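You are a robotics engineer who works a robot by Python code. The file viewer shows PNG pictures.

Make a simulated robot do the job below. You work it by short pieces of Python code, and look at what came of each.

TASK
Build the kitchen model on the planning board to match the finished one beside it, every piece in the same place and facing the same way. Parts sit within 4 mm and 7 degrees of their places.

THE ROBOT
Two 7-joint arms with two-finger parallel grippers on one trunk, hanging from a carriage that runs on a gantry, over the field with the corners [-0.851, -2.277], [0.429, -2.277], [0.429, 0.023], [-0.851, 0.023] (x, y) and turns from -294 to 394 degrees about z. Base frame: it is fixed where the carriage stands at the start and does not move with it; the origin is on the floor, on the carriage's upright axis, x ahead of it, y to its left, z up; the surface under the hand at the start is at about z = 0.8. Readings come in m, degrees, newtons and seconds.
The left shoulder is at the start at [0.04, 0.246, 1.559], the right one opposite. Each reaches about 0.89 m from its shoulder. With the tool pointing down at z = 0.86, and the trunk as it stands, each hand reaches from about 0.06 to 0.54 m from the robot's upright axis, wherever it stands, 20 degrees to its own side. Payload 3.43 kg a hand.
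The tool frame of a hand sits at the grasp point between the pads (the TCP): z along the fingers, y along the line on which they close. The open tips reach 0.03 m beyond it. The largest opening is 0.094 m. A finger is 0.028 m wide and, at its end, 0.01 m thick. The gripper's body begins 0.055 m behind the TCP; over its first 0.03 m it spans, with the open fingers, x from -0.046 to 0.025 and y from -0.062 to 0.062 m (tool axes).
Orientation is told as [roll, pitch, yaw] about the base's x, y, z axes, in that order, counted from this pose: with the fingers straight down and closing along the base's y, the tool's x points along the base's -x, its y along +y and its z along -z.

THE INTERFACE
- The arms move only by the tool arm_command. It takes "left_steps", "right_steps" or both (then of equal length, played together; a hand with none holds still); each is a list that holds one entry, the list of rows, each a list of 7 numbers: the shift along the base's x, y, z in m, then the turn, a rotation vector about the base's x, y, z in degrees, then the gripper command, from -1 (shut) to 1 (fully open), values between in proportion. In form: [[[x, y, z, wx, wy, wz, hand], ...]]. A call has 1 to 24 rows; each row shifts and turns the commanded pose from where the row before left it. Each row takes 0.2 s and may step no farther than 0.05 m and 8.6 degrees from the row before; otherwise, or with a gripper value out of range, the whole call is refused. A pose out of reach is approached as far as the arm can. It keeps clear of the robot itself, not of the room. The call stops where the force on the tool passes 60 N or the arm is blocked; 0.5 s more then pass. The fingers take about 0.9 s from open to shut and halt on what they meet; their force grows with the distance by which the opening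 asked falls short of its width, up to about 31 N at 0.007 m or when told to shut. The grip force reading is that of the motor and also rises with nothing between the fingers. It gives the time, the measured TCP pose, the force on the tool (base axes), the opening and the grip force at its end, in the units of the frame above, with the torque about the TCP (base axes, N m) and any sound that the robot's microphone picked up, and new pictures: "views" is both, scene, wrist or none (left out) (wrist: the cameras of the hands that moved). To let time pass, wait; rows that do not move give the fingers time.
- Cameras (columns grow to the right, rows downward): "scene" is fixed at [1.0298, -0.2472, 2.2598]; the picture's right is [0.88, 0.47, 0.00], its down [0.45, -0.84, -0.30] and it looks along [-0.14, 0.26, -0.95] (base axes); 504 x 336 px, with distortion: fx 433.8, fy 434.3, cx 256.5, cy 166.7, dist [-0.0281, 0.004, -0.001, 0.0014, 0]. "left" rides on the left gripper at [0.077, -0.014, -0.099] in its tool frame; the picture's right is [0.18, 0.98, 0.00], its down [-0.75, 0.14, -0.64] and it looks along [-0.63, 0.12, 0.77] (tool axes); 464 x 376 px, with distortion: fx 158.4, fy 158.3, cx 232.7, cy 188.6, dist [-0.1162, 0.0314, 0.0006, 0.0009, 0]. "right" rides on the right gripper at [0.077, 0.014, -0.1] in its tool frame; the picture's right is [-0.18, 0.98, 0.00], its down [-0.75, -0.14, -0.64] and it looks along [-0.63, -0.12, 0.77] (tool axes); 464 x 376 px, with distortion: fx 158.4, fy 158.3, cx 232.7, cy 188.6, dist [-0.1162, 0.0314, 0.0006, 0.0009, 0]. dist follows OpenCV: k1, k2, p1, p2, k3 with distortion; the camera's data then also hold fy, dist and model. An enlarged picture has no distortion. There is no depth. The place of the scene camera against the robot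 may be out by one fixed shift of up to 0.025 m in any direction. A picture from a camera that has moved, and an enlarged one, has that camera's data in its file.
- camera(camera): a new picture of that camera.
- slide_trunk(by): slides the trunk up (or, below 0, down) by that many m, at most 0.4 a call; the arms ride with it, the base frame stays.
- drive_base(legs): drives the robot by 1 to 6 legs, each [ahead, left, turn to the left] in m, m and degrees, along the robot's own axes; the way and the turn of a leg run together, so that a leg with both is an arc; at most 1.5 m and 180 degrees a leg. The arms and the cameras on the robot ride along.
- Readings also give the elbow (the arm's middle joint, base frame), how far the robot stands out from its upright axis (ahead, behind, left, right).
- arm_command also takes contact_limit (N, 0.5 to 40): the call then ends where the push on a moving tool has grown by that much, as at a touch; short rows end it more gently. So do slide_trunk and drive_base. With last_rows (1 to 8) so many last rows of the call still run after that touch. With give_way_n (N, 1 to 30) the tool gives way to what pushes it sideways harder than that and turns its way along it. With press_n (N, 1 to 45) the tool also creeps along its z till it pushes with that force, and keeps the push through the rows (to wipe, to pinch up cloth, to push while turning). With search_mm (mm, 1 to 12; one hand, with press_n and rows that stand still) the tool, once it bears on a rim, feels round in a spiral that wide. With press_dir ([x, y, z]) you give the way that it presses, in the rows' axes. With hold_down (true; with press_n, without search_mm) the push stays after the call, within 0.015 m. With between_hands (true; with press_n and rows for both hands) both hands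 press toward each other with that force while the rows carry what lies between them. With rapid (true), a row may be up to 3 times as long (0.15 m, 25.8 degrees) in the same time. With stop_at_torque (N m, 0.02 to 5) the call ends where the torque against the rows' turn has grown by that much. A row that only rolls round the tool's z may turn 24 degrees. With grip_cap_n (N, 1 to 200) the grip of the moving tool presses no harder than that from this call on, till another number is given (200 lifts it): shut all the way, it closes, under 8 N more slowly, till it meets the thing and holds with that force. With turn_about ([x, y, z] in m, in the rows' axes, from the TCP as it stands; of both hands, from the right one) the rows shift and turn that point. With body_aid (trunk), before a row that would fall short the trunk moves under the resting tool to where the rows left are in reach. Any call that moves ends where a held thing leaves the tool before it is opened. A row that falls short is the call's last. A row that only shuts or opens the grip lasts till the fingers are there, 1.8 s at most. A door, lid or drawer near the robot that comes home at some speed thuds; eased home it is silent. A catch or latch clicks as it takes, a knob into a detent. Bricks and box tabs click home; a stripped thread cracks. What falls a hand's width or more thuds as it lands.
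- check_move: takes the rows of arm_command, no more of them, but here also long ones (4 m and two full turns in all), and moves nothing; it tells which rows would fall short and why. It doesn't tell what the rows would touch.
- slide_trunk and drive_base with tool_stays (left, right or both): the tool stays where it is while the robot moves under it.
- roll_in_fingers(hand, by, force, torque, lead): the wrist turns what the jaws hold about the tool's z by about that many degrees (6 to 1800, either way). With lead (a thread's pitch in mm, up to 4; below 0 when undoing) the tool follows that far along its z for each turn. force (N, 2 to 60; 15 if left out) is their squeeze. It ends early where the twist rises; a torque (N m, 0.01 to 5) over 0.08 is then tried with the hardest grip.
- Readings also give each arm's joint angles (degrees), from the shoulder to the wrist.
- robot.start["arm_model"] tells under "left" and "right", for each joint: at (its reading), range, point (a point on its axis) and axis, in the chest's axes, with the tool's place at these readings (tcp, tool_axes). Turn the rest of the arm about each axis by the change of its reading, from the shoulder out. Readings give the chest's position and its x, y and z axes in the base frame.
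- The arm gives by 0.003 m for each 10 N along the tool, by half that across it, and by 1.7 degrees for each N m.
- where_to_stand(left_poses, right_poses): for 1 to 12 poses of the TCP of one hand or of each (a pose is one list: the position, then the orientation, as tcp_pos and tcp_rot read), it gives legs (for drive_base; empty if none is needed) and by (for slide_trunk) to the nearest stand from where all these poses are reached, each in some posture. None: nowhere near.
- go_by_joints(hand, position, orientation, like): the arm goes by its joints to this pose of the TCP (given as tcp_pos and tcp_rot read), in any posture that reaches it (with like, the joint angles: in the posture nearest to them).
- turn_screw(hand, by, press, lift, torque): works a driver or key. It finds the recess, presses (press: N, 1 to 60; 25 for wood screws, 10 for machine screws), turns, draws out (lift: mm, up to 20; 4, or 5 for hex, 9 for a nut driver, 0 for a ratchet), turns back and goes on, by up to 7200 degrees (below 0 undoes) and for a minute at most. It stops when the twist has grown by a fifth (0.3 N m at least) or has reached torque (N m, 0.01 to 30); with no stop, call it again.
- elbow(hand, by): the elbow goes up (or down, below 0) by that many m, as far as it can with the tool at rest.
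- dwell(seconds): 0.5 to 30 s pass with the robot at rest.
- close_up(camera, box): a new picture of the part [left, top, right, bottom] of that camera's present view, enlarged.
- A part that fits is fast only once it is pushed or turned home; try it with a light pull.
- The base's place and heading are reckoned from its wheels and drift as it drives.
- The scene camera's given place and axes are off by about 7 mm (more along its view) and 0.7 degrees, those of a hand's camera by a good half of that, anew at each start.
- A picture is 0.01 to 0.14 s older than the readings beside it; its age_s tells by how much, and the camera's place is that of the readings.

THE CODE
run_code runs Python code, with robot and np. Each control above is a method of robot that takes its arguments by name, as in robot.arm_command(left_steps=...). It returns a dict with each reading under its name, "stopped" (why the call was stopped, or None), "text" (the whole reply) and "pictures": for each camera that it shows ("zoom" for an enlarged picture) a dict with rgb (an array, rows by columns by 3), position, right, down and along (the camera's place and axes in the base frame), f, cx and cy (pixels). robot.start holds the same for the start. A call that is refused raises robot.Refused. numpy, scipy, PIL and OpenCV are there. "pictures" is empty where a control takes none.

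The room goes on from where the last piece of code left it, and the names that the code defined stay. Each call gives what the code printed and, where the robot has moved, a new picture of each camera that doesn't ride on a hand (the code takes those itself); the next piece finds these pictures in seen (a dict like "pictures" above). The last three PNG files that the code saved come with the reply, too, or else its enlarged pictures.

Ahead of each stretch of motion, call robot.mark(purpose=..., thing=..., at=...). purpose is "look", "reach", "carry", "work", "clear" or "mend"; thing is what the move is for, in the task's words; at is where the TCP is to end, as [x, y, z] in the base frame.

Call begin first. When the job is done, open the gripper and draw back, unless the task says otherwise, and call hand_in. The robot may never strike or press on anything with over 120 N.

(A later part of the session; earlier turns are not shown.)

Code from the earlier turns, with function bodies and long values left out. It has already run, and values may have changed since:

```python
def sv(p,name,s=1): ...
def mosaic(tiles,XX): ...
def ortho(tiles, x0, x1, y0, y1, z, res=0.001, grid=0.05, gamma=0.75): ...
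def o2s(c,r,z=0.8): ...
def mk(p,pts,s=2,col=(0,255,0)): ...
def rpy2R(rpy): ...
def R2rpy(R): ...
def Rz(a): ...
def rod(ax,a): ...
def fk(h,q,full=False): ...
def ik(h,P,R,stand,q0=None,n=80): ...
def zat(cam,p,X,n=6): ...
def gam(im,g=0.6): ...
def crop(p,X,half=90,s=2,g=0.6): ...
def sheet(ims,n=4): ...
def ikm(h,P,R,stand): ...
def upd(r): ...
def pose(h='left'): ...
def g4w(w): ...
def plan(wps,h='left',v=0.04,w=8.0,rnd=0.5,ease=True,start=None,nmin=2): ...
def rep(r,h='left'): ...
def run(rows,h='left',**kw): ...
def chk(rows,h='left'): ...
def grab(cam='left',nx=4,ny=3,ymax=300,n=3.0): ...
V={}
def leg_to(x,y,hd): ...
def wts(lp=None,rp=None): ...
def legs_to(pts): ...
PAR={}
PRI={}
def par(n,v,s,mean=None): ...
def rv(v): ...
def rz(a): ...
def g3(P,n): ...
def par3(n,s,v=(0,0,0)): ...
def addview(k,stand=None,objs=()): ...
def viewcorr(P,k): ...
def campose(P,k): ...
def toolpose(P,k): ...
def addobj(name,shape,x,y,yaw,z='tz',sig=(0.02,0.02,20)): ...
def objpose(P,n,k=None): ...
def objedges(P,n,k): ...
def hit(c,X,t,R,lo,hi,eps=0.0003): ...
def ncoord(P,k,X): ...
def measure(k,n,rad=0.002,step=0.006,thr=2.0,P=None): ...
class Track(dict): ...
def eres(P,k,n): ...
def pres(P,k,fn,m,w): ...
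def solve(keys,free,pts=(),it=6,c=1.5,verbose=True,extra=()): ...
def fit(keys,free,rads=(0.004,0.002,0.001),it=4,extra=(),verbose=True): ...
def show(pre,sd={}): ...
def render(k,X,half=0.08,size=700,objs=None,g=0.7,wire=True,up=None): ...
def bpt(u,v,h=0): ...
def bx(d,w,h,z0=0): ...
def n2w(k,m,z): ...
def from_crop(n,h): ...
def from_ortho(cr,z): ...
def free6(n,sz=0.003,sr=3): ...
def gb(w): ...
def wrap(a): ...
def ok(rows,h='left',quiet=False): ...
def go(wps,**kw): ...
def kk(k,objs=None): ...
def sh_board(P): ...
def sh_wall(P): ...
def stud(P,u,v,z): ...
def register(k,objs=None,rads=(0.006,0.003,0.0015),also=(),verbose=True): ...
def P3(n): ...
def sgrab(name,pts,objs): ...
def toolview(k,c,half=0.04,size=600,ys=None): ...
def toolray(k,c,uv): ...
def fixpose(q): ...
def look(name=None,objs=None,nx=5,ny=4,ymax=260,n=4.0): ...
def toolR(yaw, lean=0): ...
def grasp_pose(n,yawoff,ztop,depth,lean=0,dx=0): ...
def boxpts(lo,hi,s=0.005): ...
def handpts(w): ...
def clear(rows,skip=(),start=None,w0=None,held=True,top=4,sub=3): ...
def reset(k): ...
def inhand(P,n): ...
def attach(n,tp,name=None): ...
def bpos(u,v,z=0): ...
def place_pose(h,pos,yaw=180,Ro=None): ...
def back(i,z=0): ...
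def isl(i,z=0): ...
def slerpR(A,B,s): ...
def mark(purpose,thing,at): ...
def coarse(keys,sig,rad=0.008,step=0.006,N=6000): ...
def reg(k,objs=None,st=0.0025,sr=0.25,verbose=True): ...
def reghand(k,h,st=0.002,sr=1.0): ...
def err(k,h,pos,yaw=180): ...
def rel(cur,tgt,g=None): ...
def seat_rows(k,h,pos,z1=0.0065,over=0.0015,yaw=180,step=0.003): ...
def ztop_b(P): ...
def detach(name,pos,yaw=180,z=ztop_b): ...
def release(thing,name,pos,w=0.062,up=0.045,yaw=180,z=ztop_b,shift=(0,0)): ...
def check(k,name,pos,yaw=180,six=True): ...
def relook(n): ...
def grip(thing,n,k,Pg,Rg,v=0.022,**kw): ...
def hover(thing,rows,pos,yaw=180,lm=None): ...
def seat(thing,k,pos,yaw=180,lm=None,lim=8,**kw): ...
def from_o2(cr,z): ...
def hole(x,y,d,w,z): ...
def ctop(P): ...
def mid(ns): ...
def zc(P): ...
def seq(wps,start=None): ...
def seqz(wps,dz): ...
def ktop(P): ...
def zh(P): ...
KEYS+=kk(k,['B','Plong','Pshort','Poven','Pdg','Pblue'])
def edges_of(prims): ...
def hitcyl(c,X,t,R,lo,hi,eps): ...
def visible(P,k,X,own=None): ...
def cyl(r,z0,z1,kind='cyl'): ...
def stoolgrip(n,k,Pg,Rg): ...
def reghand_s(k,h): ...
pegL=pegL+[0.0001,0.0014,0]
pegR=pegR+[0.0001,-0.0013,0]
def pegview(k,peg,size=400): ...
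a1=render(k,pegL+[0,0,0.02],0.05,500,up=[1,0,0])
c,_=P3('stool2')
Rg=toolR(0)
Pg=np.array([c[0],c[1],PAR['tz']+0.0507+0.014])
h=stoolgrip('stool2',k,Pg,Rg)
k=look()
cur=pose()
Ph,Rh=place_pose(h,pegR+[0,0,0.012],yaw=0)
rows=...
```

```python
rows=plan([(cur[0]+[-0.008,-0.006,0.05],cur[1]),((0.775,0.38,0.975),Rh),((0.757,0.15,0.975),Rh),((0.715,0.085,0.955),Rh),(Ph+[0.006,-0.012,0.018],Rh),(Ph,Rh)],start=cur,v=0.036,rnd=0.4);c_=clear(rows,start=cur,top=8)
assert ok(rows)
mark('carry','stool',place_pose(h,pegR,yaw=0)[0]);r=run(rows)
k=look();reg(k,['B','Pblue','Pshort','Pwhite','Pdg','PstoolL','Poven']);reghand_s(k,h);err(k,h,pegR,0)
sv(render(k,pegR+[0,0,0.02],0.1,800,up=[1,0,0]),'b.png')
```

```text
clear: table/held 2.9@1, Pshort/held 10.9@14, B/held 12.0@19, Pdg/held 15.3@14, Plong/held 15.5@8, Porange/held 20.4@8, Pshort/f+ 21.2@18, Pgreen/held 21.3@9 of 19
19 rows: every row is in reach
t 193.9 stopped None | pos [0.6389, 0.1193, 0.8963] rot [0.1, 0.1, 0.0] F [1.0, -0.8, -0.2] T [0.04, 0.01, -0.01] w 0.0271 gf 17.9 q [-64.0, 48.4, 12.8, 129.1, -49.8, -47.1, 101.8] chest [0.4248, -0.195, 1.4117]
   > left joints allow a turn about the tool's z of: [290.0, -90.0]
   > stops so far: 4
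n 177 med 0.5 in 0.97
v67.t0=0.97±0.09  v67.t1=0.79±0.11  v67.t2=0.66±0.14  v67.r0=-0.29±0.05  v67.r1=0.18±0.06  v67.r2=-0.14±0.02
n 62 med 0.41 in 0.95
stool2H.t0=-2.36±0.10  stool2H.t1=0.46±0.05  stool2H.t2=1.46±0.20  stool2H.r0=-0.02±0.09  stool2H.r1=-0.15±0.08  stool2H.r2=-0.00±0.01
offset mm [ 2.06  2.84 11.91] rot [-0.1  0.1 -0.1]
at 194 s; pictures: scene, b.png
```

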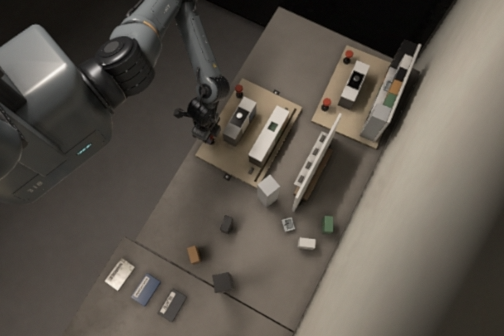

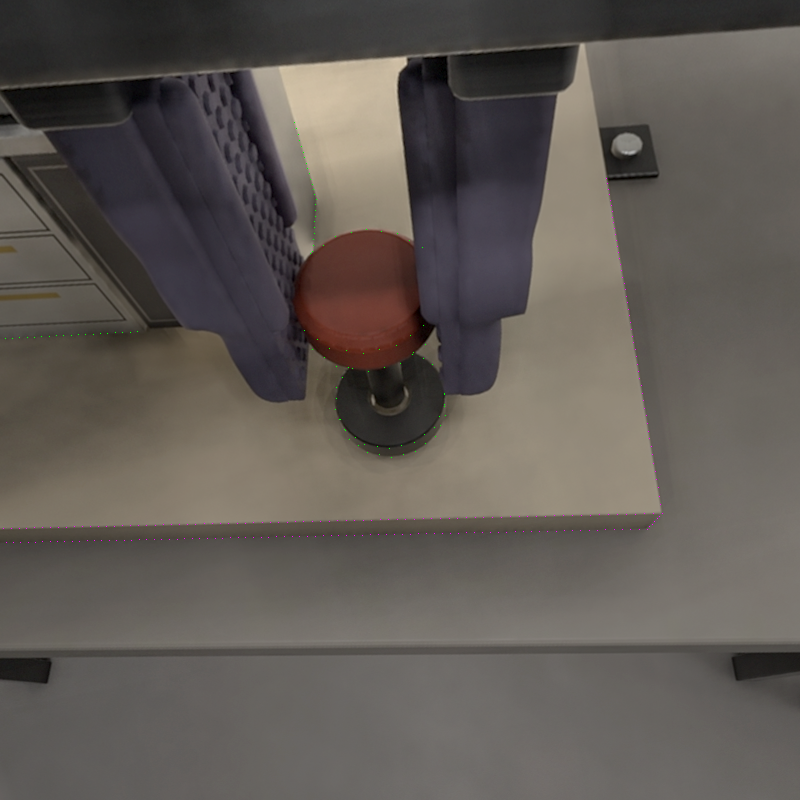

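```python
cur=toolpose(PAR,k);t1=place_pose(h,pegR+[0.0006,0,0.008],0);a=np.array(rel(cur,t1));a[:6]/=2
rows=[list(a),list(a)]+[[0,0,-0.0027,0,0,0,-1]]*4;assert ok(rows)
r=run(rows,contact_limit=5)
k=look();reg(k,['B','Pblue','Pshort','Pwhite','Pdg','PstoolL','Poven']);reghand_s(k,h);err(k,h,pegR,0)
sv(render(k,pegR+[0,0,0.02],0.05,500,up=[1,0,0]),'b.png')
```

```text
6 rows: every row is in reach
t 195.7 stopped stopped in row 6 (left hand): the force on the tool changed by as much as was asked; the commanded pose now lies on the row's line, as far along as the tool got | pos [0.637, 0.1148, 0.8875] rot [0.2, 0.1, 0.0] F [0.6, 1.8, -0.1] T [0.1, -0.01, 0.0] w 0.0271 gf 18.0 q [-62.4, 47.5, 10.4, 127.9, -48.3, -48.3, 100.0] chest [0.4248, -0.1948, 1.4116]
   > left joints allow a turn about the tool's z of: [290.0, -100.0]
   > stops so far: 4
   > stopped in row 6 (left hand): the force on the tool changed by as much as was asked; the commanded pose now lies on the row's line, as far along as the tool got
n 173 med 0.52 in 0.97
v68.t0=0.52±0.08  v68.t1=0.60±0.09  v68.t2=0.83±0.15  v68.r0=-0.26±0.05  v68.r1=0.15±0.06  v68.r2=-0.07±0.02
n 62 med 0.33 in 0.95
stool2H.t0=-2.40±0.10  stool2H.t1=0.54±0.05  stool2H.t2=1.42±0.21  stool2H.r0=-0.11±0.09  stool2H.r1=-0.22±0.08  stool2H.r2=0.00±0.01
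offset mm [ 0.19 -1.04  3.31] rot [ 0.2   0.03 -0.04]
at 196 s; pictures: scene, b.png
```

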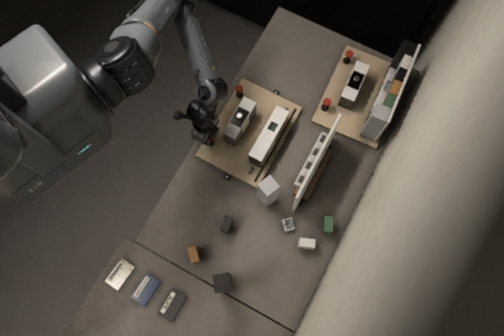

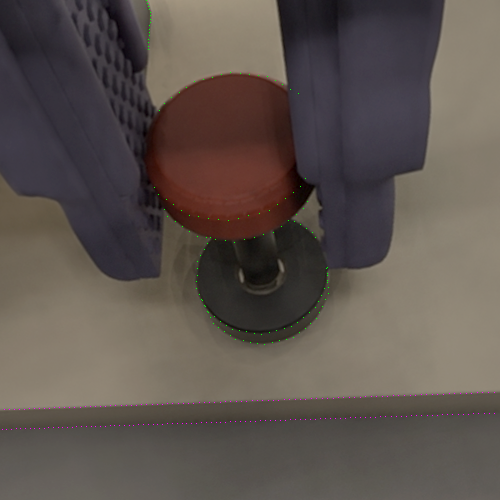

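```python
rows=[[0.0005,0.0011,0.0003,0,0,0,-1]]+[[0,0,-0.0022,0,0,0,-1]]*3
r=run(rows,contact_limit=5)
k=look();reg(k,['B','Pblue','Pshort','Pwhite','Pdg','PstoolL','Poven']);reghand_s(k,h);err(k,h,pegR,0)
sv(render(k,pegR+[0,0,0.02],0.05,500,up=[1,0,0]),'b.png')
```

```text
t 196.8 stopped stopped in row 3 (left hand): the force on the tool changed by as much as was asked; the commanded pose now lies on the row's line, as far along as the tool got | pos [0.6377, 0.1163, 0.8865] rot [0.3, 0.1, 0.0] F [0.9, 2.7, -1.8] T [0.14, -0.02, 0.01] w 0.0271 gf 18.7 q [-62.3, 47.4, 10.2, 127.7, -48.0, -48.4, 99.7] chest [0.4248, -0.1947, 1.4116]
   > left joints allow a turn about the tool's z of: [290.0, -100.0]
   > stops so far: 4
   > stopped in row 3 (left hand): the force on the tool changed by as much as was asked; the commanded pose now lies on the row's line, as far along as the tool got
n 166 med 0.5 in 0.99
v69.t0=-0.06±0.09  v69.t1=0.56±0.09  v69.t2=-0.03±0.15  v69.r0=-0.22±0.05  v69.r1=0.10±0.06  v69.r2=-0.03±0.02
n 63 med 0.28 in 0.95
stool2H.t0=-2.59±0.09  stool2H.t1=0.64±0.05  stool2H.t2=1.35±0.20  stool2H.r0=-0.24±0.08  stool2H.r1=-0.46±0.08  stool2H.r2=0.00±0.01
offset mm [ 0.35 -0.52  2.24] rot [ 0.41 -0.26 -0.01]
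at 197 s; pictures: scene, b.png
```

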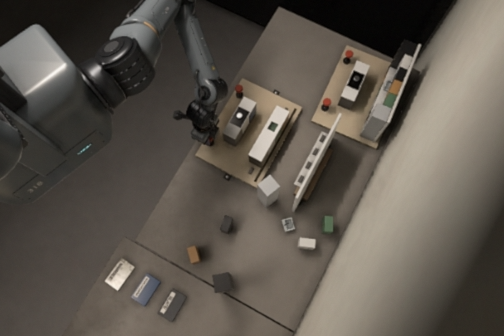

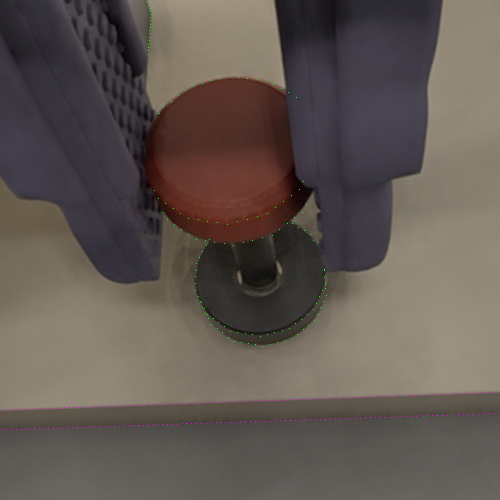

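```python
rows=[[0.0004,0.0009,-0.0005,0,0,0,-1]]+[[0,0,-0.0022,0,0,0,-1]]*2
r=run(rows,contact_limit=7)
k=look();reg(k,['B','Pblue','Pshort','Pwhite','Pdg','PstoolL','Poven']);reghand_s(k,h);err(k,h,pegR,0)
sv(render(k,pegR+[0,0,0.02],0.05,500,up=[1,0,0]),'b.png')
```

```text
t 198.2 stopped stopped in row 3 (left hand): the force on the tool changed by as much as was asked; the commanded pose now lies on the row's line, as far along as the tool got | pos [0.6377, 0.1168, 0.8826] rot [0.1, 0.2, 0.0] F [0.1, 0.4, 0.0] T [-0.01, -0.02, 0.0] w 0.0271 gf 18.1 q [-62.2, 47.2, 10.1, 127.0, -47.4, -47.9, 98.7] chest [0.4247, -0.1949, 1.4116]
   > left joints allow a turn about the tool's z of: [290.0, -110.0]
   > stops so far: 4
   > stopped in row 3 (left hand): the force on the tool changed by as much as was asked; the commanded pose now lies on the row's line, as far along as the tool got
n 162 med 0.55 in 0.99
v70.t0=0.96±0.08  v70.t1=1.09±0.10  v70.t2=1.18±0.15  v70.r0=-0.19±0.05  v70.r1=0.10±0.07  v70.r2=-0.00±0.02
n 48 med 0.35 in 0.98
stool2H.t0=-2.52±0.12  stool2H.t1=0.56±0.06  stool2H.t2=1.32±0.20  stool2H.r0=-0.13±0.09  stool2H.r1=-0.36±0.09  stool2H.r2=0.00±0.01
offset mm [ 0.33 -0.51 -0.95] rot [-0.01 -0.13 -0.06]
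at 198 s; pictures: scene, b.png
```

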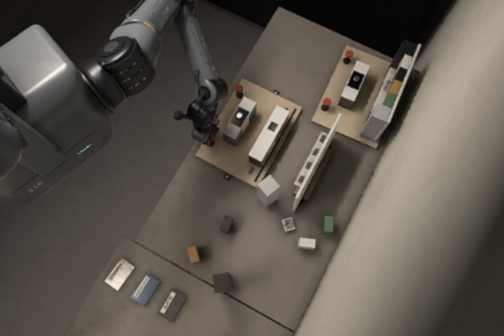

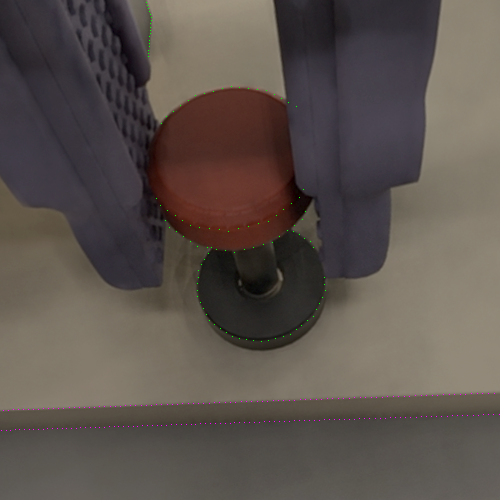

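```python
detach('PstoolR',pegR,0);PRI['PstoolR.a']=(PAR['PstoolR.a'],1e-4)
mark('clear','stool',pose()[0]+[0,0,0.11]);r=run([[0,0,0,0,0,0,g4w(0.05)]],grip_cap_n=18)
r=upd(robot.slide_trunk(by=0.11));rep(r)
k=look();reg(k,['B','Pblue','Pshort','Pwhite','Pdg','PstoolL','Poven','Plong']);check(k,'PstoolR',pegR,0,six=False);KEYS+=kk(k,['B','Pshort','Pwhite','Pdg','Poven','Plong'])
SV=['s0','v2','v3','v4','v5','v25']
for q in SV:
    if 'sink' not in V[q]['objs']: V[q]['objs'].append('sink')
PAR['s.w']=0.04
sd=fit([(q,'sink') for q in SV],('s.','sink.'),rads=(0.002,0.0012,0.0008));show(('s.','sink.'),sd)
c,a=P3('sink');sv(sheet([render(q,[*c,0.82],0.035,450,up=[0,0,1] if q!='s0' else [1,0,0]) for q in SV],3),'b.png')
```

```text
t 199.2 stopped None | pos [0.6378, 0.1168, 0.8826] rot [0.1, 0.2, 0.0] F [-0.7, 1.1, -0.4] T [0.0, -0.02, 0.03] w 0.0498 gf 0.0 q [-62.2, 47.2, 10.1, 127.0, -47.4, -47.9, 98.7] chest [0.4247, -0.195, 1.4116]
   > left joints allow a turn about the tool's z of: [290.0, -110.0]
   > stops so far: 4
t 201.1 stopped None | pos [0.6375, 0.1162, 0.9921] rot [0.1, 0.2, 0.0] F [-0.1, 0.3, -0.7] T [0.0, -0.06, 0.01] w 0.0498 gf 0.1 q [-62.0, 47.0, 10.0, 126.9, -47.3, -47.9, 98.4] chest [0.4242, -0.193, 1.521]
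   > stops so far: 4
n 344 med 0.54 in 0.94
v71.t0=-1.52±0.12  v71.t1=0.84±0.09  v71.t2=-0.92±0.12  v71.r0=0.14±0.03  v71.r1=0.03±0.04  v71.r2=0.02±0.02
n 73 med 0.93 in 0.95
PstoolR offset mm [-0.43 -0.65  0.  ] rot [0. 0. 0.]
n 148 med 0.33 in 0.91
s.d=33.89±0.11  s.w=39.94±0.13  s.h=17.42±0.11  s.z0=7.90±0.16  s.b0=-8.10±0.12  s.b1=14.00±0.13  s.bw=32.27±0.18  s.ld=24.09±0.31  s.lw=29.74±0.46  sink.x=1010.58±0.05  sink.y=-7.57±0.05  sink.a=43.05±0.17
at 201 s; pictures: scene, b.png
```

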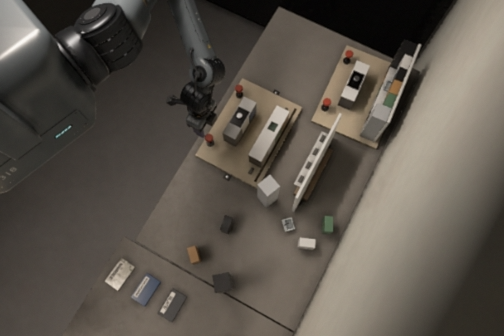

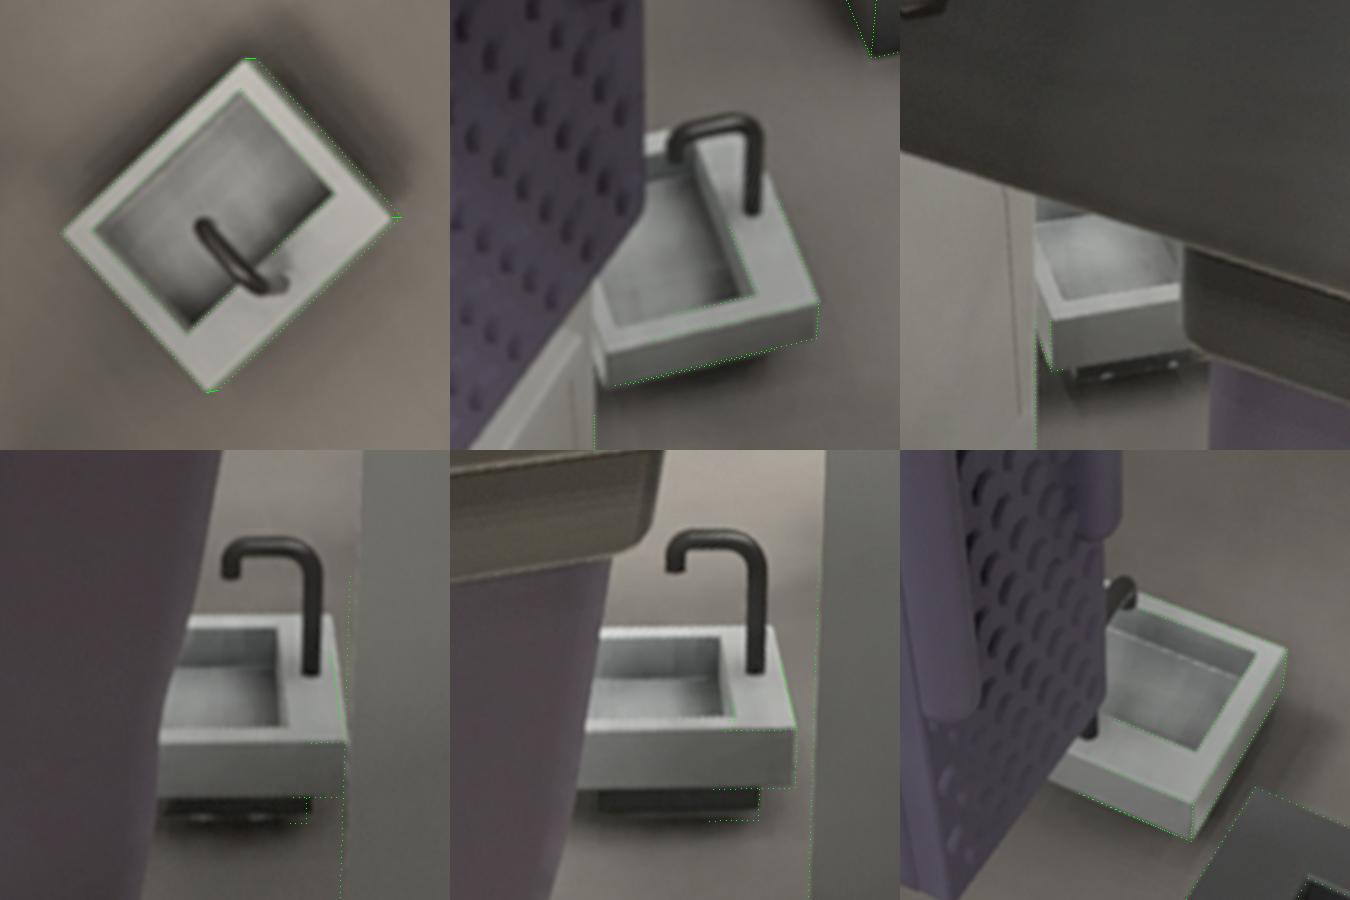

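```python
import io,contextlib
def quiet(f,*a,**kw):
    b=io.StringIO()
    with contextlib.redirect_stdout(b): v=f(*a,**kw)
    return v,b.getvalue().strip()
c,a=P3('sink')
def tip_pose(c,yaw,lean,zlow,dx=0,tip=0.029):
    """pose with the lowest tip corner at zlow, tip centre over c shifted dx toward the camera side"""
    R=toolR(yaw,lean);side=Rz(yaw)@np.array([-1.,0,0]);tc=np.array([c[0],c[1],zlow+0.0135*abs(np.sin(np.radians(lean)))])+side*dx
    return tc-R[:,2]*tip,R
for yo,w in ((0,0.052),(90,0.046),(180,0.052),(270,0.046)):
    for lean in (-15,-8,0,8,15):
        for dx in ((0,0.004) if lean>=0 else (0,)):
            Pg,Rg=tip_pose(c,a+yo,lean,PAR['tz']+0.0085,dx);pre=Pg-Rg[:,2]*0.12
            v,s=quiet(clear,[[*((Pg-pre)/4),0,0,0,g4w(w)]]*4,start=(pre,Rg),w0=w,skip=('sink',),top=12,sub=2)
            s=[x for x in s[7:].split(', ') if not x.startswith('table')][:2];print(round(a+yo),lean,dx,s)
```

```text
43 -15 0 ['wall/plate -3.8@4', 'wall/wrist -3.6@4']
43 -8 0 ['wall/plate -4.1@2', 'wall/wrist -3.9@4']
43 0 0 ['wall/plate -2.9@1', 'wall/wrist -0.7@3']
43 0 0.004 ['wall/plate -0.1@1', 'wall/wrist 2.0@3']
43 8 0 ['wall/plate 8.8@4', 'wall/wrist 12.4@4']
43 8 0.004 ['wall/plate 12.8@4', 'wall/wrist 15.5@4']
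43 15 0 ['wall/f+ 12.8@4', 'ww/f- 19.0@4']
43 15 0.004 ['wall/f+ 16.3@4', 'ww/f- 21.8@4']
133 -15 0 ['wall/f- -4.1@2', 'wall/plate -4.1@3']
133 -8 0 ['wall/wrist -4.1@4', 'wall/plate -4.0@4']
133 0 0 ['wall/wrist 0.7@3', 'wall/led 2.5@2']
133 0 0.004 ['wall/wrist 3.6@3', 'wall/led 4.3@2']
133 8 0 ['wall/led 10.6@4', 'wall/wrist 17.1@4']
133 8 0.004 ['wall/led 13.5@4', 'wall/wrist 20.8@4 of 4']
133 15 0 ['wall/led 19.3@4', 'wall/f- 23.3@4 of 4']
133 15 0.004 ['wall/led 22.7@4', 'ww/f- 23.6@4 of 4']
223 -15 0 ['wall/cam 7.7@4', 'wall/f- 12.8@4']
223 -8 0 ['wall/plate 8.8@4', 'wall/wrist 12.4@4']
223 0 0 ['wall/plate -2.9@1', 'wall/wrist -0.7@3']
223 0 0.004 ['wall/plate -4.1@3', 'wall/wrist -1.2@4']
223 8 0 ['wall/plate -4.1@2', 'wall/wrist -3.9@4']
223 8 0.004 ['wall/plate -4.1@4', 'wall/wrist -3.6@4']
223 15 0 ['wall/plate -3.8@4', 'wall/wrist -3.6@4']
223 15 0.004 ['wall/plate -4.0@1', 'wall/wrist -3.3@4']
313 -15 0 ['wall/cam 16.5@4', 'fridge/cam 17.2@4']
313 -8 0 ['fridge/cam 2.2@4', 'wall/cam 16.5@3']
313 0 0 ['fridge/cam -13.5@3', 'wall/wrist 0.7@3']
313 0 0.004 ['fridge/cam -16.0@3', 'wall/wrist -1.7@4']
313 8 0 ['fridge/cam -16.3@4', 'wall/wrist -4.1@4']
313 8 0.004 ['fridge/cam -16.3@4', 'wall/plate -4.1@2']
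313 15 0 ['fridge/cam -16.3@4', 'wall/f+ -4.1@1']
313 15 0.004 ['fridge/cam -16.3@3', 'wall/f+ -4.1@4']
at 201 s; pictures: none, as the robot has not moved
```

```python
def zs(P): return ktop(P)-P['s.z0']
tL,RL=objpose(PAR,'Plong');cs_=tL+RL@[0,PAR['k.hy'],0];cs_[2]=zs(PAR);print(cs_)
def ih(n,Pg,Rg):
    t,R=objpose(PAR,n);return (t-Pg)@Rg,Rg.T@R
def pp(rel_,pos,yaw=180):
    Rt=Rz(yaw)@rel_[1].T;return np.array(pos)-Rt@rel_[0],Rt
for yo,lean in ((0,12),(180,-10),(270,-15)):
    Pg,Rg=tip_pose(c,a+yo,lean,PAR['tz']+0.0085,0.002 if lean>0 else 0);Pp,Rp=pp(ih('sink',Pg,Rg),cs_);R0_=pose()[1]
    print(yo,lean,Pg,Pp,R2rpy(Rp))
    seq([((0.78,0.0,0.99),slerpR(R0_,Rg,0.6)),((0.92,-0.09,0.96),Rg),(Pg-Rg[:,2]*0.04,Rg),(Pg,Rg),(Pg-Rg[:,2]*0.05,Rg),((0.9,-0.08,0.95),slerpR(Rg,Rp,0.2)),((0.81,-0.02,0.95),slerpR(Rg,Rp,0.5)),(Pp+[0,0,0.03],Rp),(Pp,Rp),(Pp+[0,0,0.08],Rp)])
```

```text
[0.8147 0.2477 0.8861]
0 12 [ 1.0047 -0.0131  0.8418] [0.8228 0.2477 0.9258] [  0. -12. 180.]
10 rows: every row is in reach
180 -10 [ 1.0069 -0.011   0.8415] [0.8198 0.2477 0.9256] [ 0. 10. -0.]
10 rows: every row is in reach
270 -15 [ 1.0157 -0.0131  0.8421] [0.8147 0.2552 0.9262] [-0. 15. 90.]
10 rows: left hand would fall short: row 4 (row 4: the arm is stretched; short by 0.007 m and 0.0 degrees; another posture of the arm reaches the last pose; with body_aid the robot looks for a place from which the rows are in reach)
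at 201 s; pictures: scene
```

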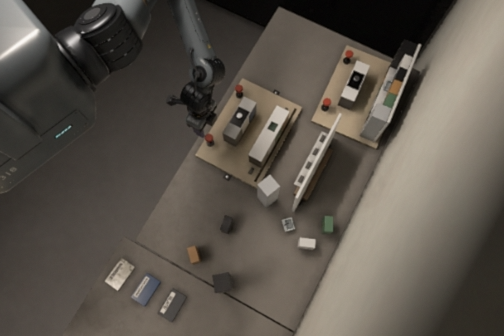

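```python
Pg,Rg=tip_pose(c,a,12,PAR['tz']+0.0085,0.002);pre=Pg-Rg[:,2]*0.042
cur=toolpose(PAR,k);rows=plan([((0.8,-0.04,0.985),slerpR(cur[1],Rg,0.6)),((0.94,-0.075,0.95),Rg),(pre-Rg[:,2]*0.02+[-0.003,-0.008,0],Rg),(pre,Rg,g4w(0.054))],start=cur,v=0.038)
assert clear(rows,start=cur,top=6)>0.008 and ok(rows)
mark('reach','sink',Pg);r=run(rows)
k=look();reg(k,['sink','ww','wall','fridge','wg']);sd=fit([(q,'sink') for q in SV+[k]],('s.','sink.'),rads=(0.001,0.0006));show(('s.','sink.'),sd)
sv(render(k,[*c,0.82],0.07,800,up=[0,0,1]),'b.png')
```

```text
clear: wall/f+ 21.6@15, wall/led 24.2@15, wall/plate 24.7@15 of 15
15 rows: every row is in reach
t 204.6 stopped None | pos [1.0004, -0.0188, 0.8849] rot [-0.4, -12.3, 43.0] F [0.0, -0.4, -0.5] T [0.0, -0.02, -0.01] w 0.0535 gf 0.0 q [23.4, 31.4, -38.1, 59.5, -45.7, -51.9, 132.8] chest [0.4242, -0.1931, 1.5212]
   > left joints allow a turn about the tool's z of: [360.0, -180.0]
   > stops so far: 4
n 134 med 0.32 in 0.99
v72.t0=0.70±0.05  v72.t1=1.37±0.07  v72.t2=-0.12±0.08  v72.r0=-0.07±0.06  v72.r1=0.08±0.03  v72.r2=-0.00±0.03
n 200 med 0.28 in 0.92
s.d=33.98±0.08  s.w=39.96±0.07  s.h=17.39±0.08  s.z0=8.03±0.11  s.b0=-8.07±0.09  s.b1=13.95±0.10  s.bw=32.28±0.11  s.ld=24.11±0.31  s.lw=29.75±0.45  sink.x=1010.60±0.04  sink.y=-7.57±0.04  sink.a=43.04±0.12
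at 205 s; pictures: scene, b.png
```

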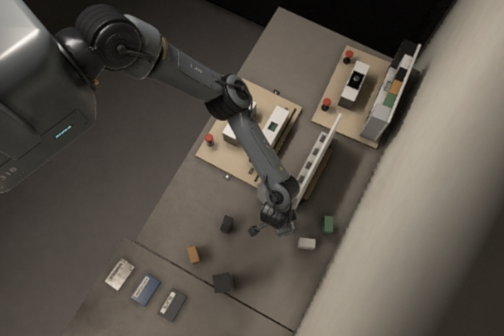

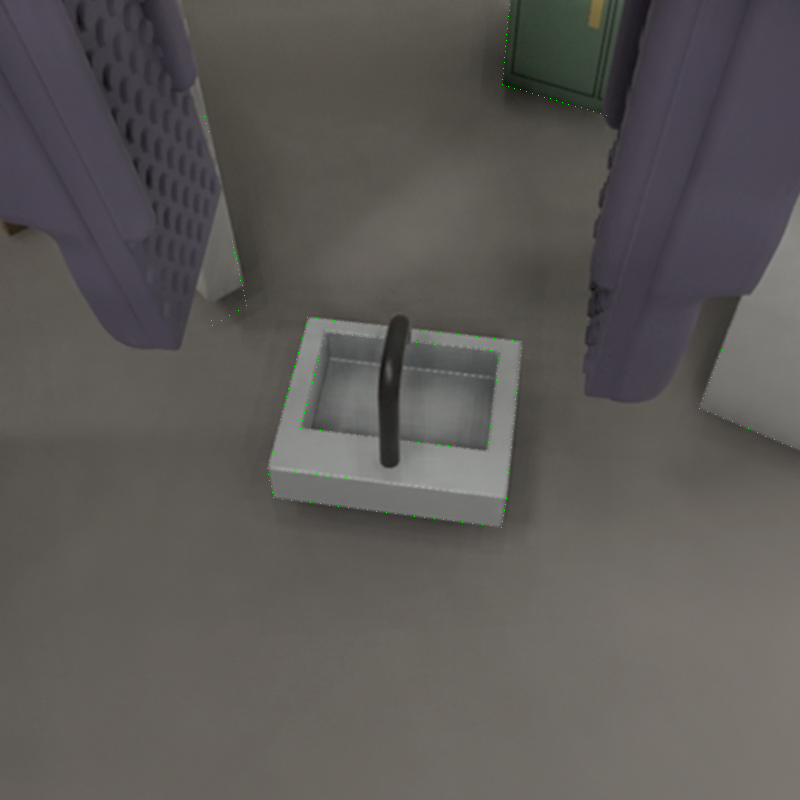

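```python
k72=k;Pg,Rg=tip_pose(P3('sink')[0],P3('sink')[1],12,PAR['tz']+0.0085,0.002)
h=grip('sink','sink',k,Pg,Rg,v=0.016)
k=look();reg(k,['ww','wall','fridge','wg']);PRI[h+'.r0']=PRI[h+'.r1']=(0,np.radians(0.7));reghand(k,h,st=0.0015,sr=0.7);kg=k
cur=pose();Ph,Rh=place_pose(h,cs_+[0,0,0.015]);print(Ph,R2rpy(Rh))
rows=plan([(cur[0]-Rg[:,2]*0.04+[-0.004,-0.008,0],cur[1]),((0.93,-0.075,0.935),slerpR(cur[1],Rh,0.1)),((0.82,-0.05,0.95),slerpR(cur[1],Rh,0.35)),((0.795,0.1,0.96),slerpR(cur[1],Rh,0.7)),(Ph+[0,-0.012,0.014],Rh),(Ph,Rh)],start=cur,v=0.04,w=8.4,rnd=0.4)
clear(rows,start=cur,top=8);ok(rows)
sv(render(k,[*c,0.82],0.05,500,up=[0,0,1]),'b.png')
```

```text
clear: sink/f+ 6.9@4, sink/f- 7.0@5, table/f+ 7.4@5, table/f- 7.4@5 of 5
t 206.8 stopped None | pos [1.0038, -0.013, 0.842] rot [0.0, -12.2, 43.0] F [0.1, 0.0, -0.1] T [0.01, 0.01, -0.04] w 0.04 gf 12.3 q [26.4, 26.9, -42.2, 46.3, -36.8, -45.9, 124.8] chest [0.4242, -0.1931, 1.5212]
   > left joints allow a turn about the tool's z of: [360.0, -260.0]
   > stops so far: 4
n 46 med 0.12 in 1.0
v73.t0=1.29±0.07  v73.t1=-0.27±0.06  v73.t2=-0.74±0.09  v73.r0=-0.09±0.10  v73.r1=0.21±0.04  v73.r2=-0.02±0.05
n 42 med 0.28 in 1.0
sinkH.t0=-1.00±0.16  sinkH.t1=0.42±0.11  sinkH.t2=1.01±0.24  sinkH.r0=0.11±0.36  sinkH.r1=-0.47±0.18  sinkH.r2=-0.39±0.19
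[0.8236 0.2482 0.9417] [  0.1879 -11.5269 179.6188]
clear: table/held 3.7@1, Plong/held 6.9@21, Pgreen/held 12.0@21, table/f+ 12.0@1, table/f- 12.0@1, Plong/f- 15.3@21, Plong/f+ 15.3@21, Pdw/held 16.4@21 of 21
21 rows: every row is in reach
at 207 s; pictures: scene, b.png
```

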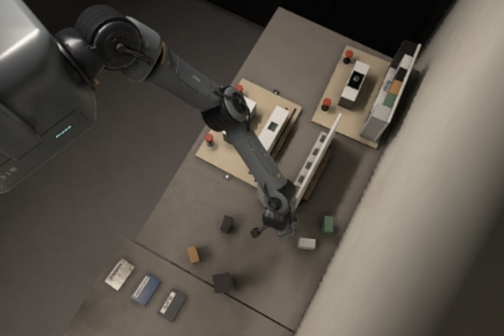

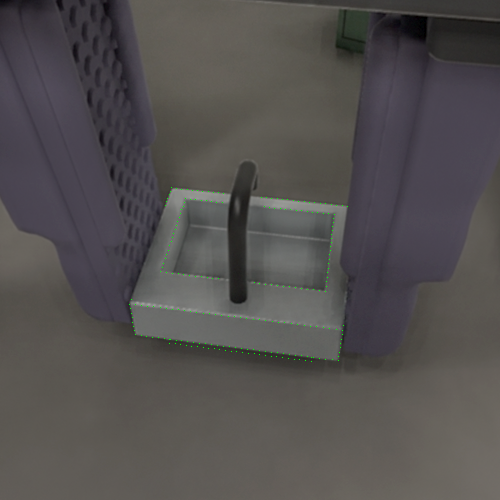

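```python
k=hover('sink',rows,cs_);sv(render(k,cs_+[0,0,0.01],0.11,900,up=[0,0,1]),'b.png')
```

```text
t 211.5 stopped None | pos [0.8226, 0.2472, 0.9406] rot [0.0, -11.5, 179.8] F [0.5, -0.2, -0.6] T [0.0, -0.02, -0.01] w 0.0393 gf 18.0 q [-4.8, 2.6, 51.4, 87.5, -5.7, -96.2, 154.0] chest [0.4257, -0.1932, 1.5203]
   > left joints allow a turn about the tool's z of: [360.0, -90.0]
   > stops so far: 4
n 364 med 0.5 in 0.9
v74.t0=-1.02±0.05  v74.t1=0.36±0.04  v74.t2=-0.03±0.04  v74.r0=-0.12±0.02  v74.r1=0.24±0.02  v74.r2=-0.03±0.01
n 41 med 0.9 in 0.83
sinkH.t0=-0.29±0.20  sinkH.t1=0.12±0.12  sinkH.t2=0.29±0.28  sinkH.r0=0.43±0.37  sinkH.r1=0.48±0.23  sinkH.r2=-0.15±0.21
offset mm [ 0.69  0.57 15.76] rot [ 0.32 -0.91 -0.1 ]
at 211 s; pictures: scene, b.png
```

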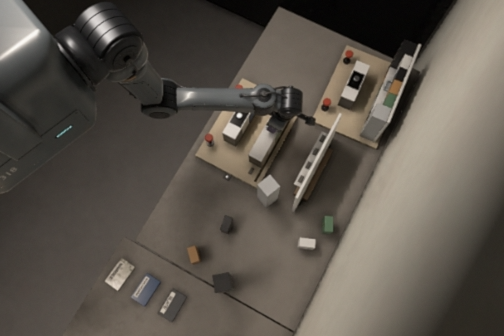

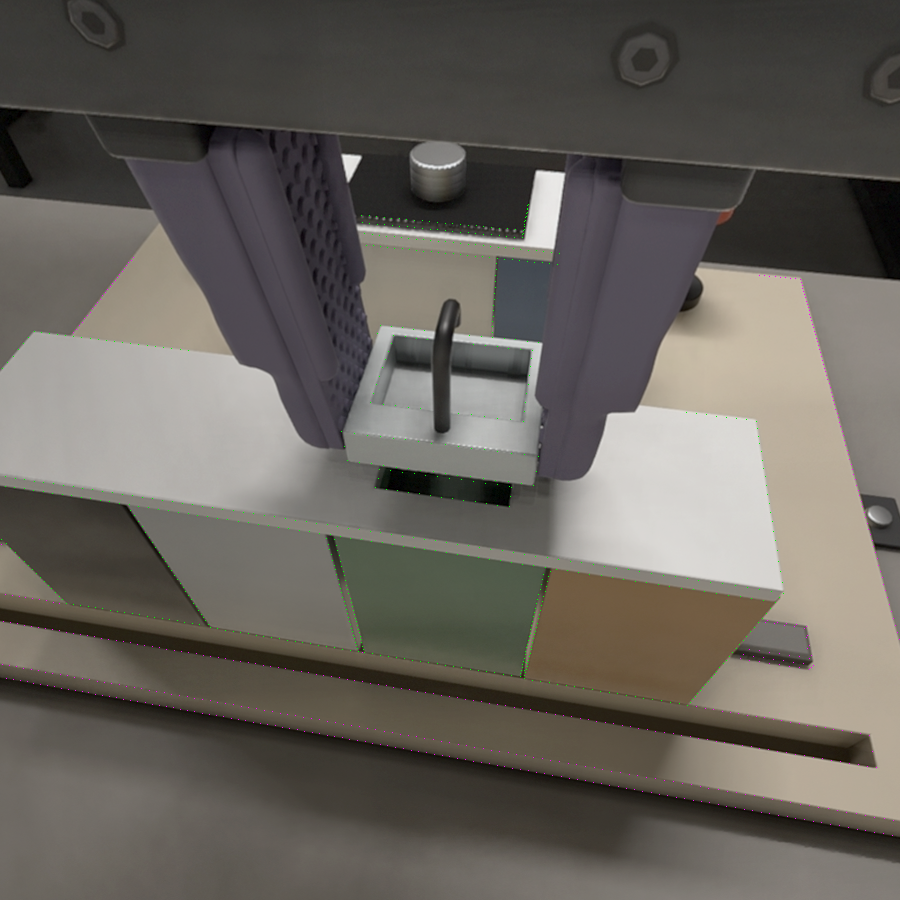

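```python
KEYS+=kk(k,['B','Plong','Pgreen','Porange','Pshort','Pdw']);k74=k
for i,v in enumerate((-0.001,0.0004,0.001)): PAR[h+'.t%d'%i]=v
for i,v in enumerate((0.11,-0.47,-0.39)): PAR[h+'.r%d'%i]=np.radians(v)
fit([(kg,h),(k,h)],(h+'.',),rads=(0.0005,));show(h);err(k,h,cs_)
rows=seat_rows(k,h,cs_,z1=0.012,over=0.002);assert ok(rows)
mark('carry','sink',place_pose(h,cs_)[0]);r=run(rows,contact_limit=6)
k=look();reg(k,['B','Pshort','Pblue','Plong','Pgreen','Porange','Pdw']);err(k,h,cs_);sv(render(k,cs_+[0.0,0.0,0.01],0.05,700,up=[0,0,1]),'b.png')
```

```text
n 87 med 0.72 in 0.84
sinkH.t0=-0.88  sinkH.t1=0.35  sinkH.t2=0.91  sinkH.r0=0.10  sinkH.r1=-0.29  sinkH.r2=-0.35
offset mm [-0.02  0.34 15.27] rot [ 0.05 -0.14  0.15]
6 rows: every row is in reach
t 213.4 stopped stopped in row 6 (left hand): the force on the tool changed by as much as was asked; the commanded pose now lies on the row's line, as far along as the tool got | pos [0.8234, 0.2461, 0.9287] rot [0.0, -11.4, 179.7] F [-0.7, 0.0, 0.9] T [0.01, 0.03, -0.01] w 0.0393 gf 18.1 q [-4.7, 3.0, 50.7, 84.8, -5.1, -93.9, 153.9] chest [0.4258, -0.193, 1.5203]
   > left joints allow a turn about the tool's z of: [360.0, -90.0]
   > stops so far: 4
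   > stopped in row 6 (left hand): the force on the tool changed by as much as was asked; the commanded pose now lies on the row's line, as far along as the tool got
n 255 med 0.73 in 0.9
v75.t0=-0.71±0.05  v75.t1=0.17±0.04  v75.t2=0.79±0.05  v75.r0=-0.08±0.02  v75.r1=0.07±0.03  v75.r2=-0.09±0.02
offset mm [ 0.12 -0.57  0.64] rot [ 0.04 -0.27  0.02]
at 213 s; pictures: scene, b.png
```

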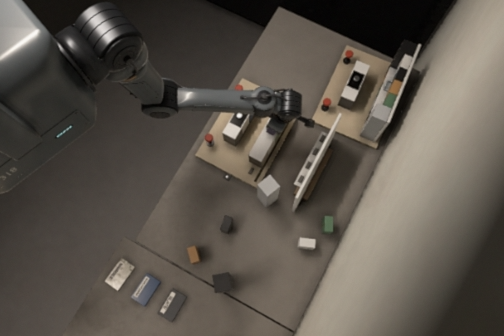

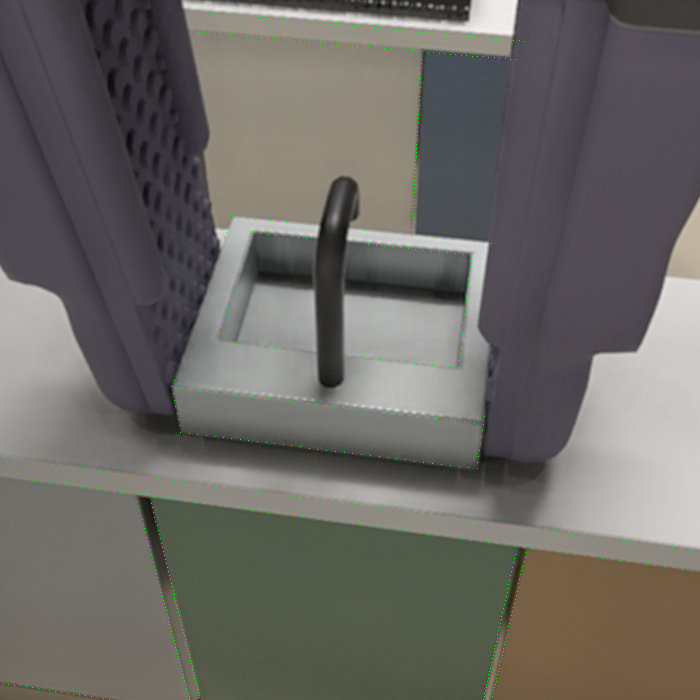

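```python
r=release('sink','Psink',cs_,w=0.056,up=0.05,z=zs,shift=(0.008,0))
k=look();reg(k,['B','Pshort','Pblue','Plong','Pgreen','Porange','Pdw']);check(k,'Psink',cs_);KEYS+=kk(k,['B','Plong','Pgreen','Porange','Pshort','Pdw','Psink'])
# refit the wall with its true lower edge
PAR['wall.z']+=0.0055;PRI['wall.z']=(0.008,0.002);PAR['w.h']-=0.0055;PAR['w.sz']-=0.0055;PAR['wall.x']-=0.0002
KW=[(q,'wall') for q in('s0','r0','l3','v1','v2','v3','v5',k72,'v45','v46','v48')]
sd=fit(KW,('w.','wall.'),rads=(0.003,0.0012,0.0007));show(('w.','wall.','t.','u.'),sd)
Pg,Rg=grasp_pose('fridge',-90,PAR['tz']+PAR['t.h'],0.048);print(Pg,R2rpy(Rg))
cur=toolpose(PAR,k);pre=Pg+[0,0,0.063]
rows=plan([((0.85,0.19,1.025),toolR(150,4)),(pre+[-0.01,0.03,0.008],toolR(85)),(pre,Rg,g4w(0.07))],start=cur)
clear(rows,start=cur,top=6);ok(rows)
sv(sheet([render(k72,[1.0,0.045,0.82],0.04,500,up=[0,0,1]),render('v46',[1.0,0.25,0.88],0.12,500,up=[0,0,1])],2),'b.png')
```

```text
clear: Plong/f+ 4.5@1, Plong/f- 4.6@1, Psink/f- 6.4@1, Psink/f+ 9.6@1 of 4
t 215.1 stopped None | pos [0.8301, 0.2463, 0.9783] rot [0.0, -11.4, 179.7] F [0.5, -0.4, -0.1] T [0.0, 0.05, -0.02] w 0.0564 gf 0.0 q [-4.4, 2.7, 51.1, 92.9, -4.1, -101.9, 152.5] chest [0.4257, -0.1931, 1.5203]
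   > left joints allow a turn about the tool's z of: [150.0, -70.0]
   > stops so far: 4
n 285 med 0.68 in 0.93
v76.t0=-0.08±0.08  v76.t1=0.77±0.08  v76.t2=-1.29±0.06  v76.r0=0.05±0.03  v76.r1=-0.07±0.03  v76.r2=-0.10±0.02
n 45 med 0.37 in 0.98
Psink offset mm [-0.85 -0.75 -0.49] rot [ 0.24  0.07 -0.04]
n 1046 med 0.58 in 0.93
t.h=177.55  u.d=26.70  u.w=49.53  u.h=59.32  w.t=8.33±0.05  w.l=306.03±0.12  w.h=194.60±0.13  w.sd=26.98±0.05  w.sl=199.96±0.11  w.sz=128.82±0.11  w.st=3.52±0.04  w.su=13.47±0.05  w.sw=6.97  w.sv=12.24  wall.x=1003.84±0.05  wall.y=193.02±0.05  wall.a=180.02±0.01  wall.z=8.95±0.10  wall.rp=1.73±0.02  wall.rq=0.01±0.02
[0.9066 0.041  0.9617] [ 0.      0.     67.4414]
clear: fridge/f- 17.4@15, fridge/f+ 18.7@16 of 16
16 rows: every row is in reach
at 215 s; pictures: scene, b.png
```

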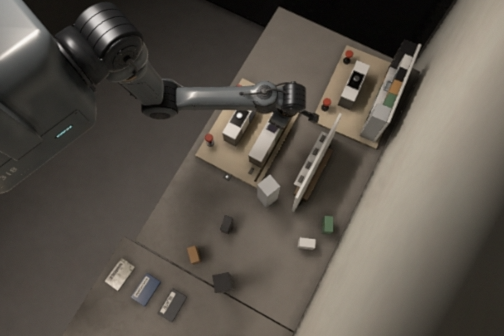

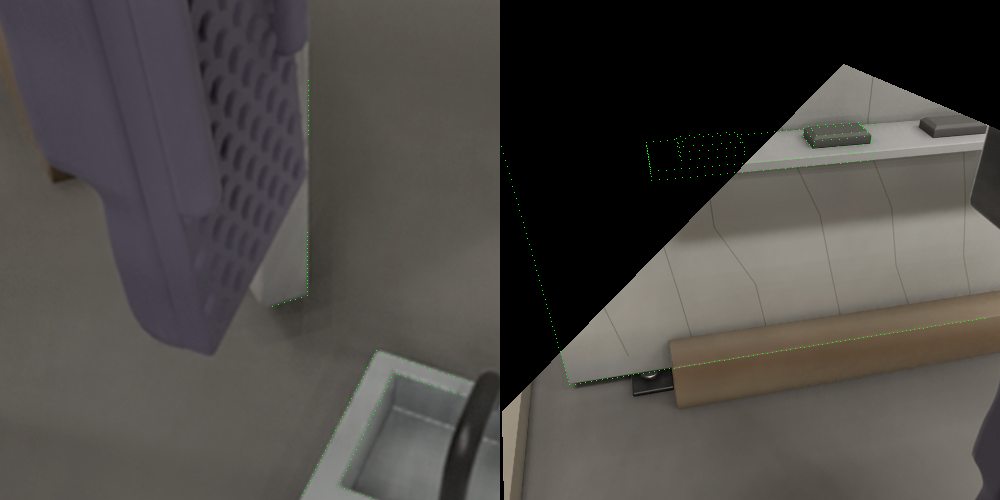

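```python
KEYS=[kn for kn in KEYS if kn[1]!='wall']+KW
mark('reach','fridge',Pg);r=run(rows)
k=relook('fridge');sv(render(k,[*P3('fridge')[0],0.93],0.12,600,up=[0,1,0]),'b.png')
```

```text
t 218.7 stopped None | pos [0.9076, 0.0407, 1.0244] rot [-0.2, -0.3, 67.4] F [0.9, -0.8, -0.4] T [-0.02, -0.02, 0.01] w 0.0705 gf 0.1 q [0.3, -8.4, 36.1, 104.4, -36.8, -101.7, 87.4] chest [0.4258, -0.1931, 1.5203]
   > left joints allow a turn about the tool's z of: [70.0, -150.0]
   > stops so far: 4
n 705 med 0.56 in 0.94
v77.t0=-0.05±0.04  v77.t1=0.72±0.04  v77.t2=1.08±0.04  v77.r0=0.12±0.01  v77.r1=0.18±0.01  v77.r2=0.19±0.01
n 68 med 0.38 in 0.99
fridge moved [-0.07  0.04] 0.1
at 219 s; pictures: scene, b.png
```

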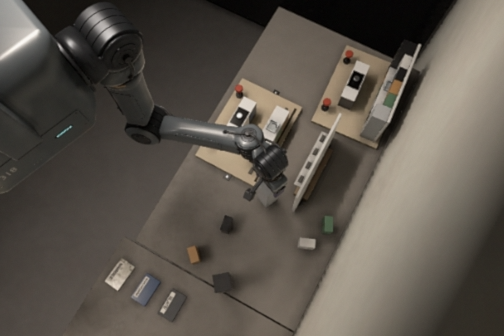

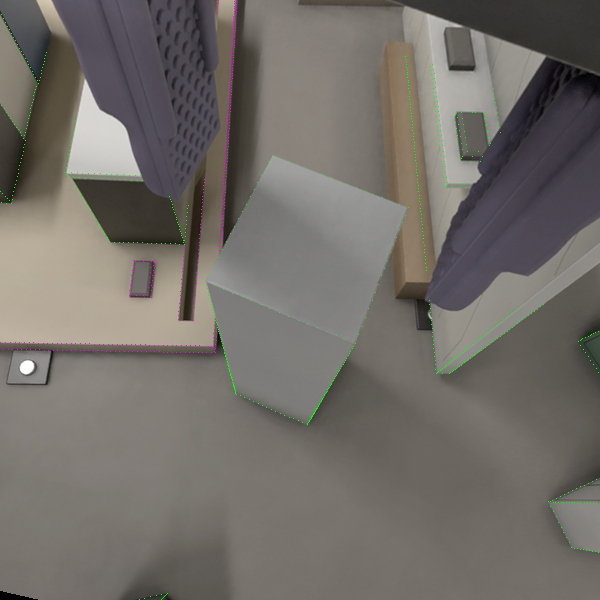

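```python
KEYS+=kk(k,['B','fridge','wall','Poven','Plong','ww','wg'])
Pg,Rg=grasp_pose('fridge',-90,PAR['tz']+PAR['t.h'],0.048)
h=grip('fridge','fridge',k,Pg,Rg,grip_cap_n=200)
k=look();reg(k);reghand(k,h,st=0.0015,sr=0.5);kg=k
pf=back(1)+[-0.0003,-0.0004,0]
cur=pose();Ph,Rh=place_pose(h,pf+[0,-0.007,0.011]);print(Ph,R2rpy(Rh))
rows=plan([(cur[0]+[-0.002,0,0.036],cur[1]),(Ph+[0.02,-0.018,0.009],Rh),(Ph,Rh)],start=cur,v=0.022,w=6,rnd=0.4)
c_=clear(rows,start=cur,top=6);assert ok(rows) and c_>0.001
k=hover('fridge',rows,pf);sv(render(k,pf+[0,0,0.06],0.14,900,up=[0,1,0]),'b.png')
```

```text
clear: fridge/f- 11.1@2, fridge/f+ 11.1@3 of 5
t 221.1 stopped None | pos [0.9057, 0.0389, 0.9621] rot [-0.2, -0.1, 66.8] F [0.0, -0.8, 1.3] T [-0.06, -0.04, 0.03] w 0.0521 gf 31.1 q [-3.3, -2.1, 29.6, 94.4, -34.3, -90.4, 91.7] chest [0.4257, -0.1931, 1.5203]
   > left joints allow a turn about the tool's z of: [310.0, -180.0]
   > stops so far: 4
n 482 med 0.51 in 0.98
v78.t0=0.79±0.06  v78.t1=0.19±0.06  v78.t2=-0.28±0.04  v78.r0=-0.12±0.03  v78.r1=-0.10±0.02  v78.r2=-0.06±0.01
n 56 med 0.32 in 0.95
fridgeH.t0=-2.24±0.09  fridgeH.t1=1.30±0.10  fridgeH.t2=0.14±0.11  fridgeH.r0=-0.29±0.04  fridgeH.r1=-0.03±0.03  fridgeH.r2=-0.59±0.12
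[0.8146 0.086  0.9884] [-0.2895  0.0313 89.4318]
clear: table/held 2.7@1, B/held 7.8@9, Plong/held 7.9@9, Poven/held 8.4@9 of 9
9 rows: every row is in reach
t 224.2 stopped None | pos [0.8143, 0.0876, 0.9872] rot [0.0, 0.3, 89.9] F [-0.1, -0.4, -2.3] T [0.0, 0.0, -0.01] w 0.0521 gf 30.4 q [-17.8, -8.6, 26.5, 112.5, 18.7, -93.0, 63.5] chest [0.4257, -0.193, 1.52]
   > left joints allow a turn about the tool's z of: [70.0, -150.0]
   > stops so far: 4
n 251 med 0.39 in 0.96
v79.t0=0.20±0.12  v79.t1=-2.19±0.08  v79.t2=1.10±0.04  v79.r0=-0.10±0.03  v79.r1=-0.07±0.03  v79.r2=-0.07±0.01
n 56 med 0.31 in 0.95
fridgeH.t0=-2.27±0.09  fridgeH.t1=0.95±0.10  fridgeH.t2=0.02±0.11  fridgeH.r0=-0.19±0.04  fridgeH.r1=0.06±0.03  fridgeH.r2=-0.48±0.13
offset mm [ 0.36 -7.68  9.4 ] rot [-0.53  0.16  0.3 ]
at 224 s; pictures: scene, b.png
```

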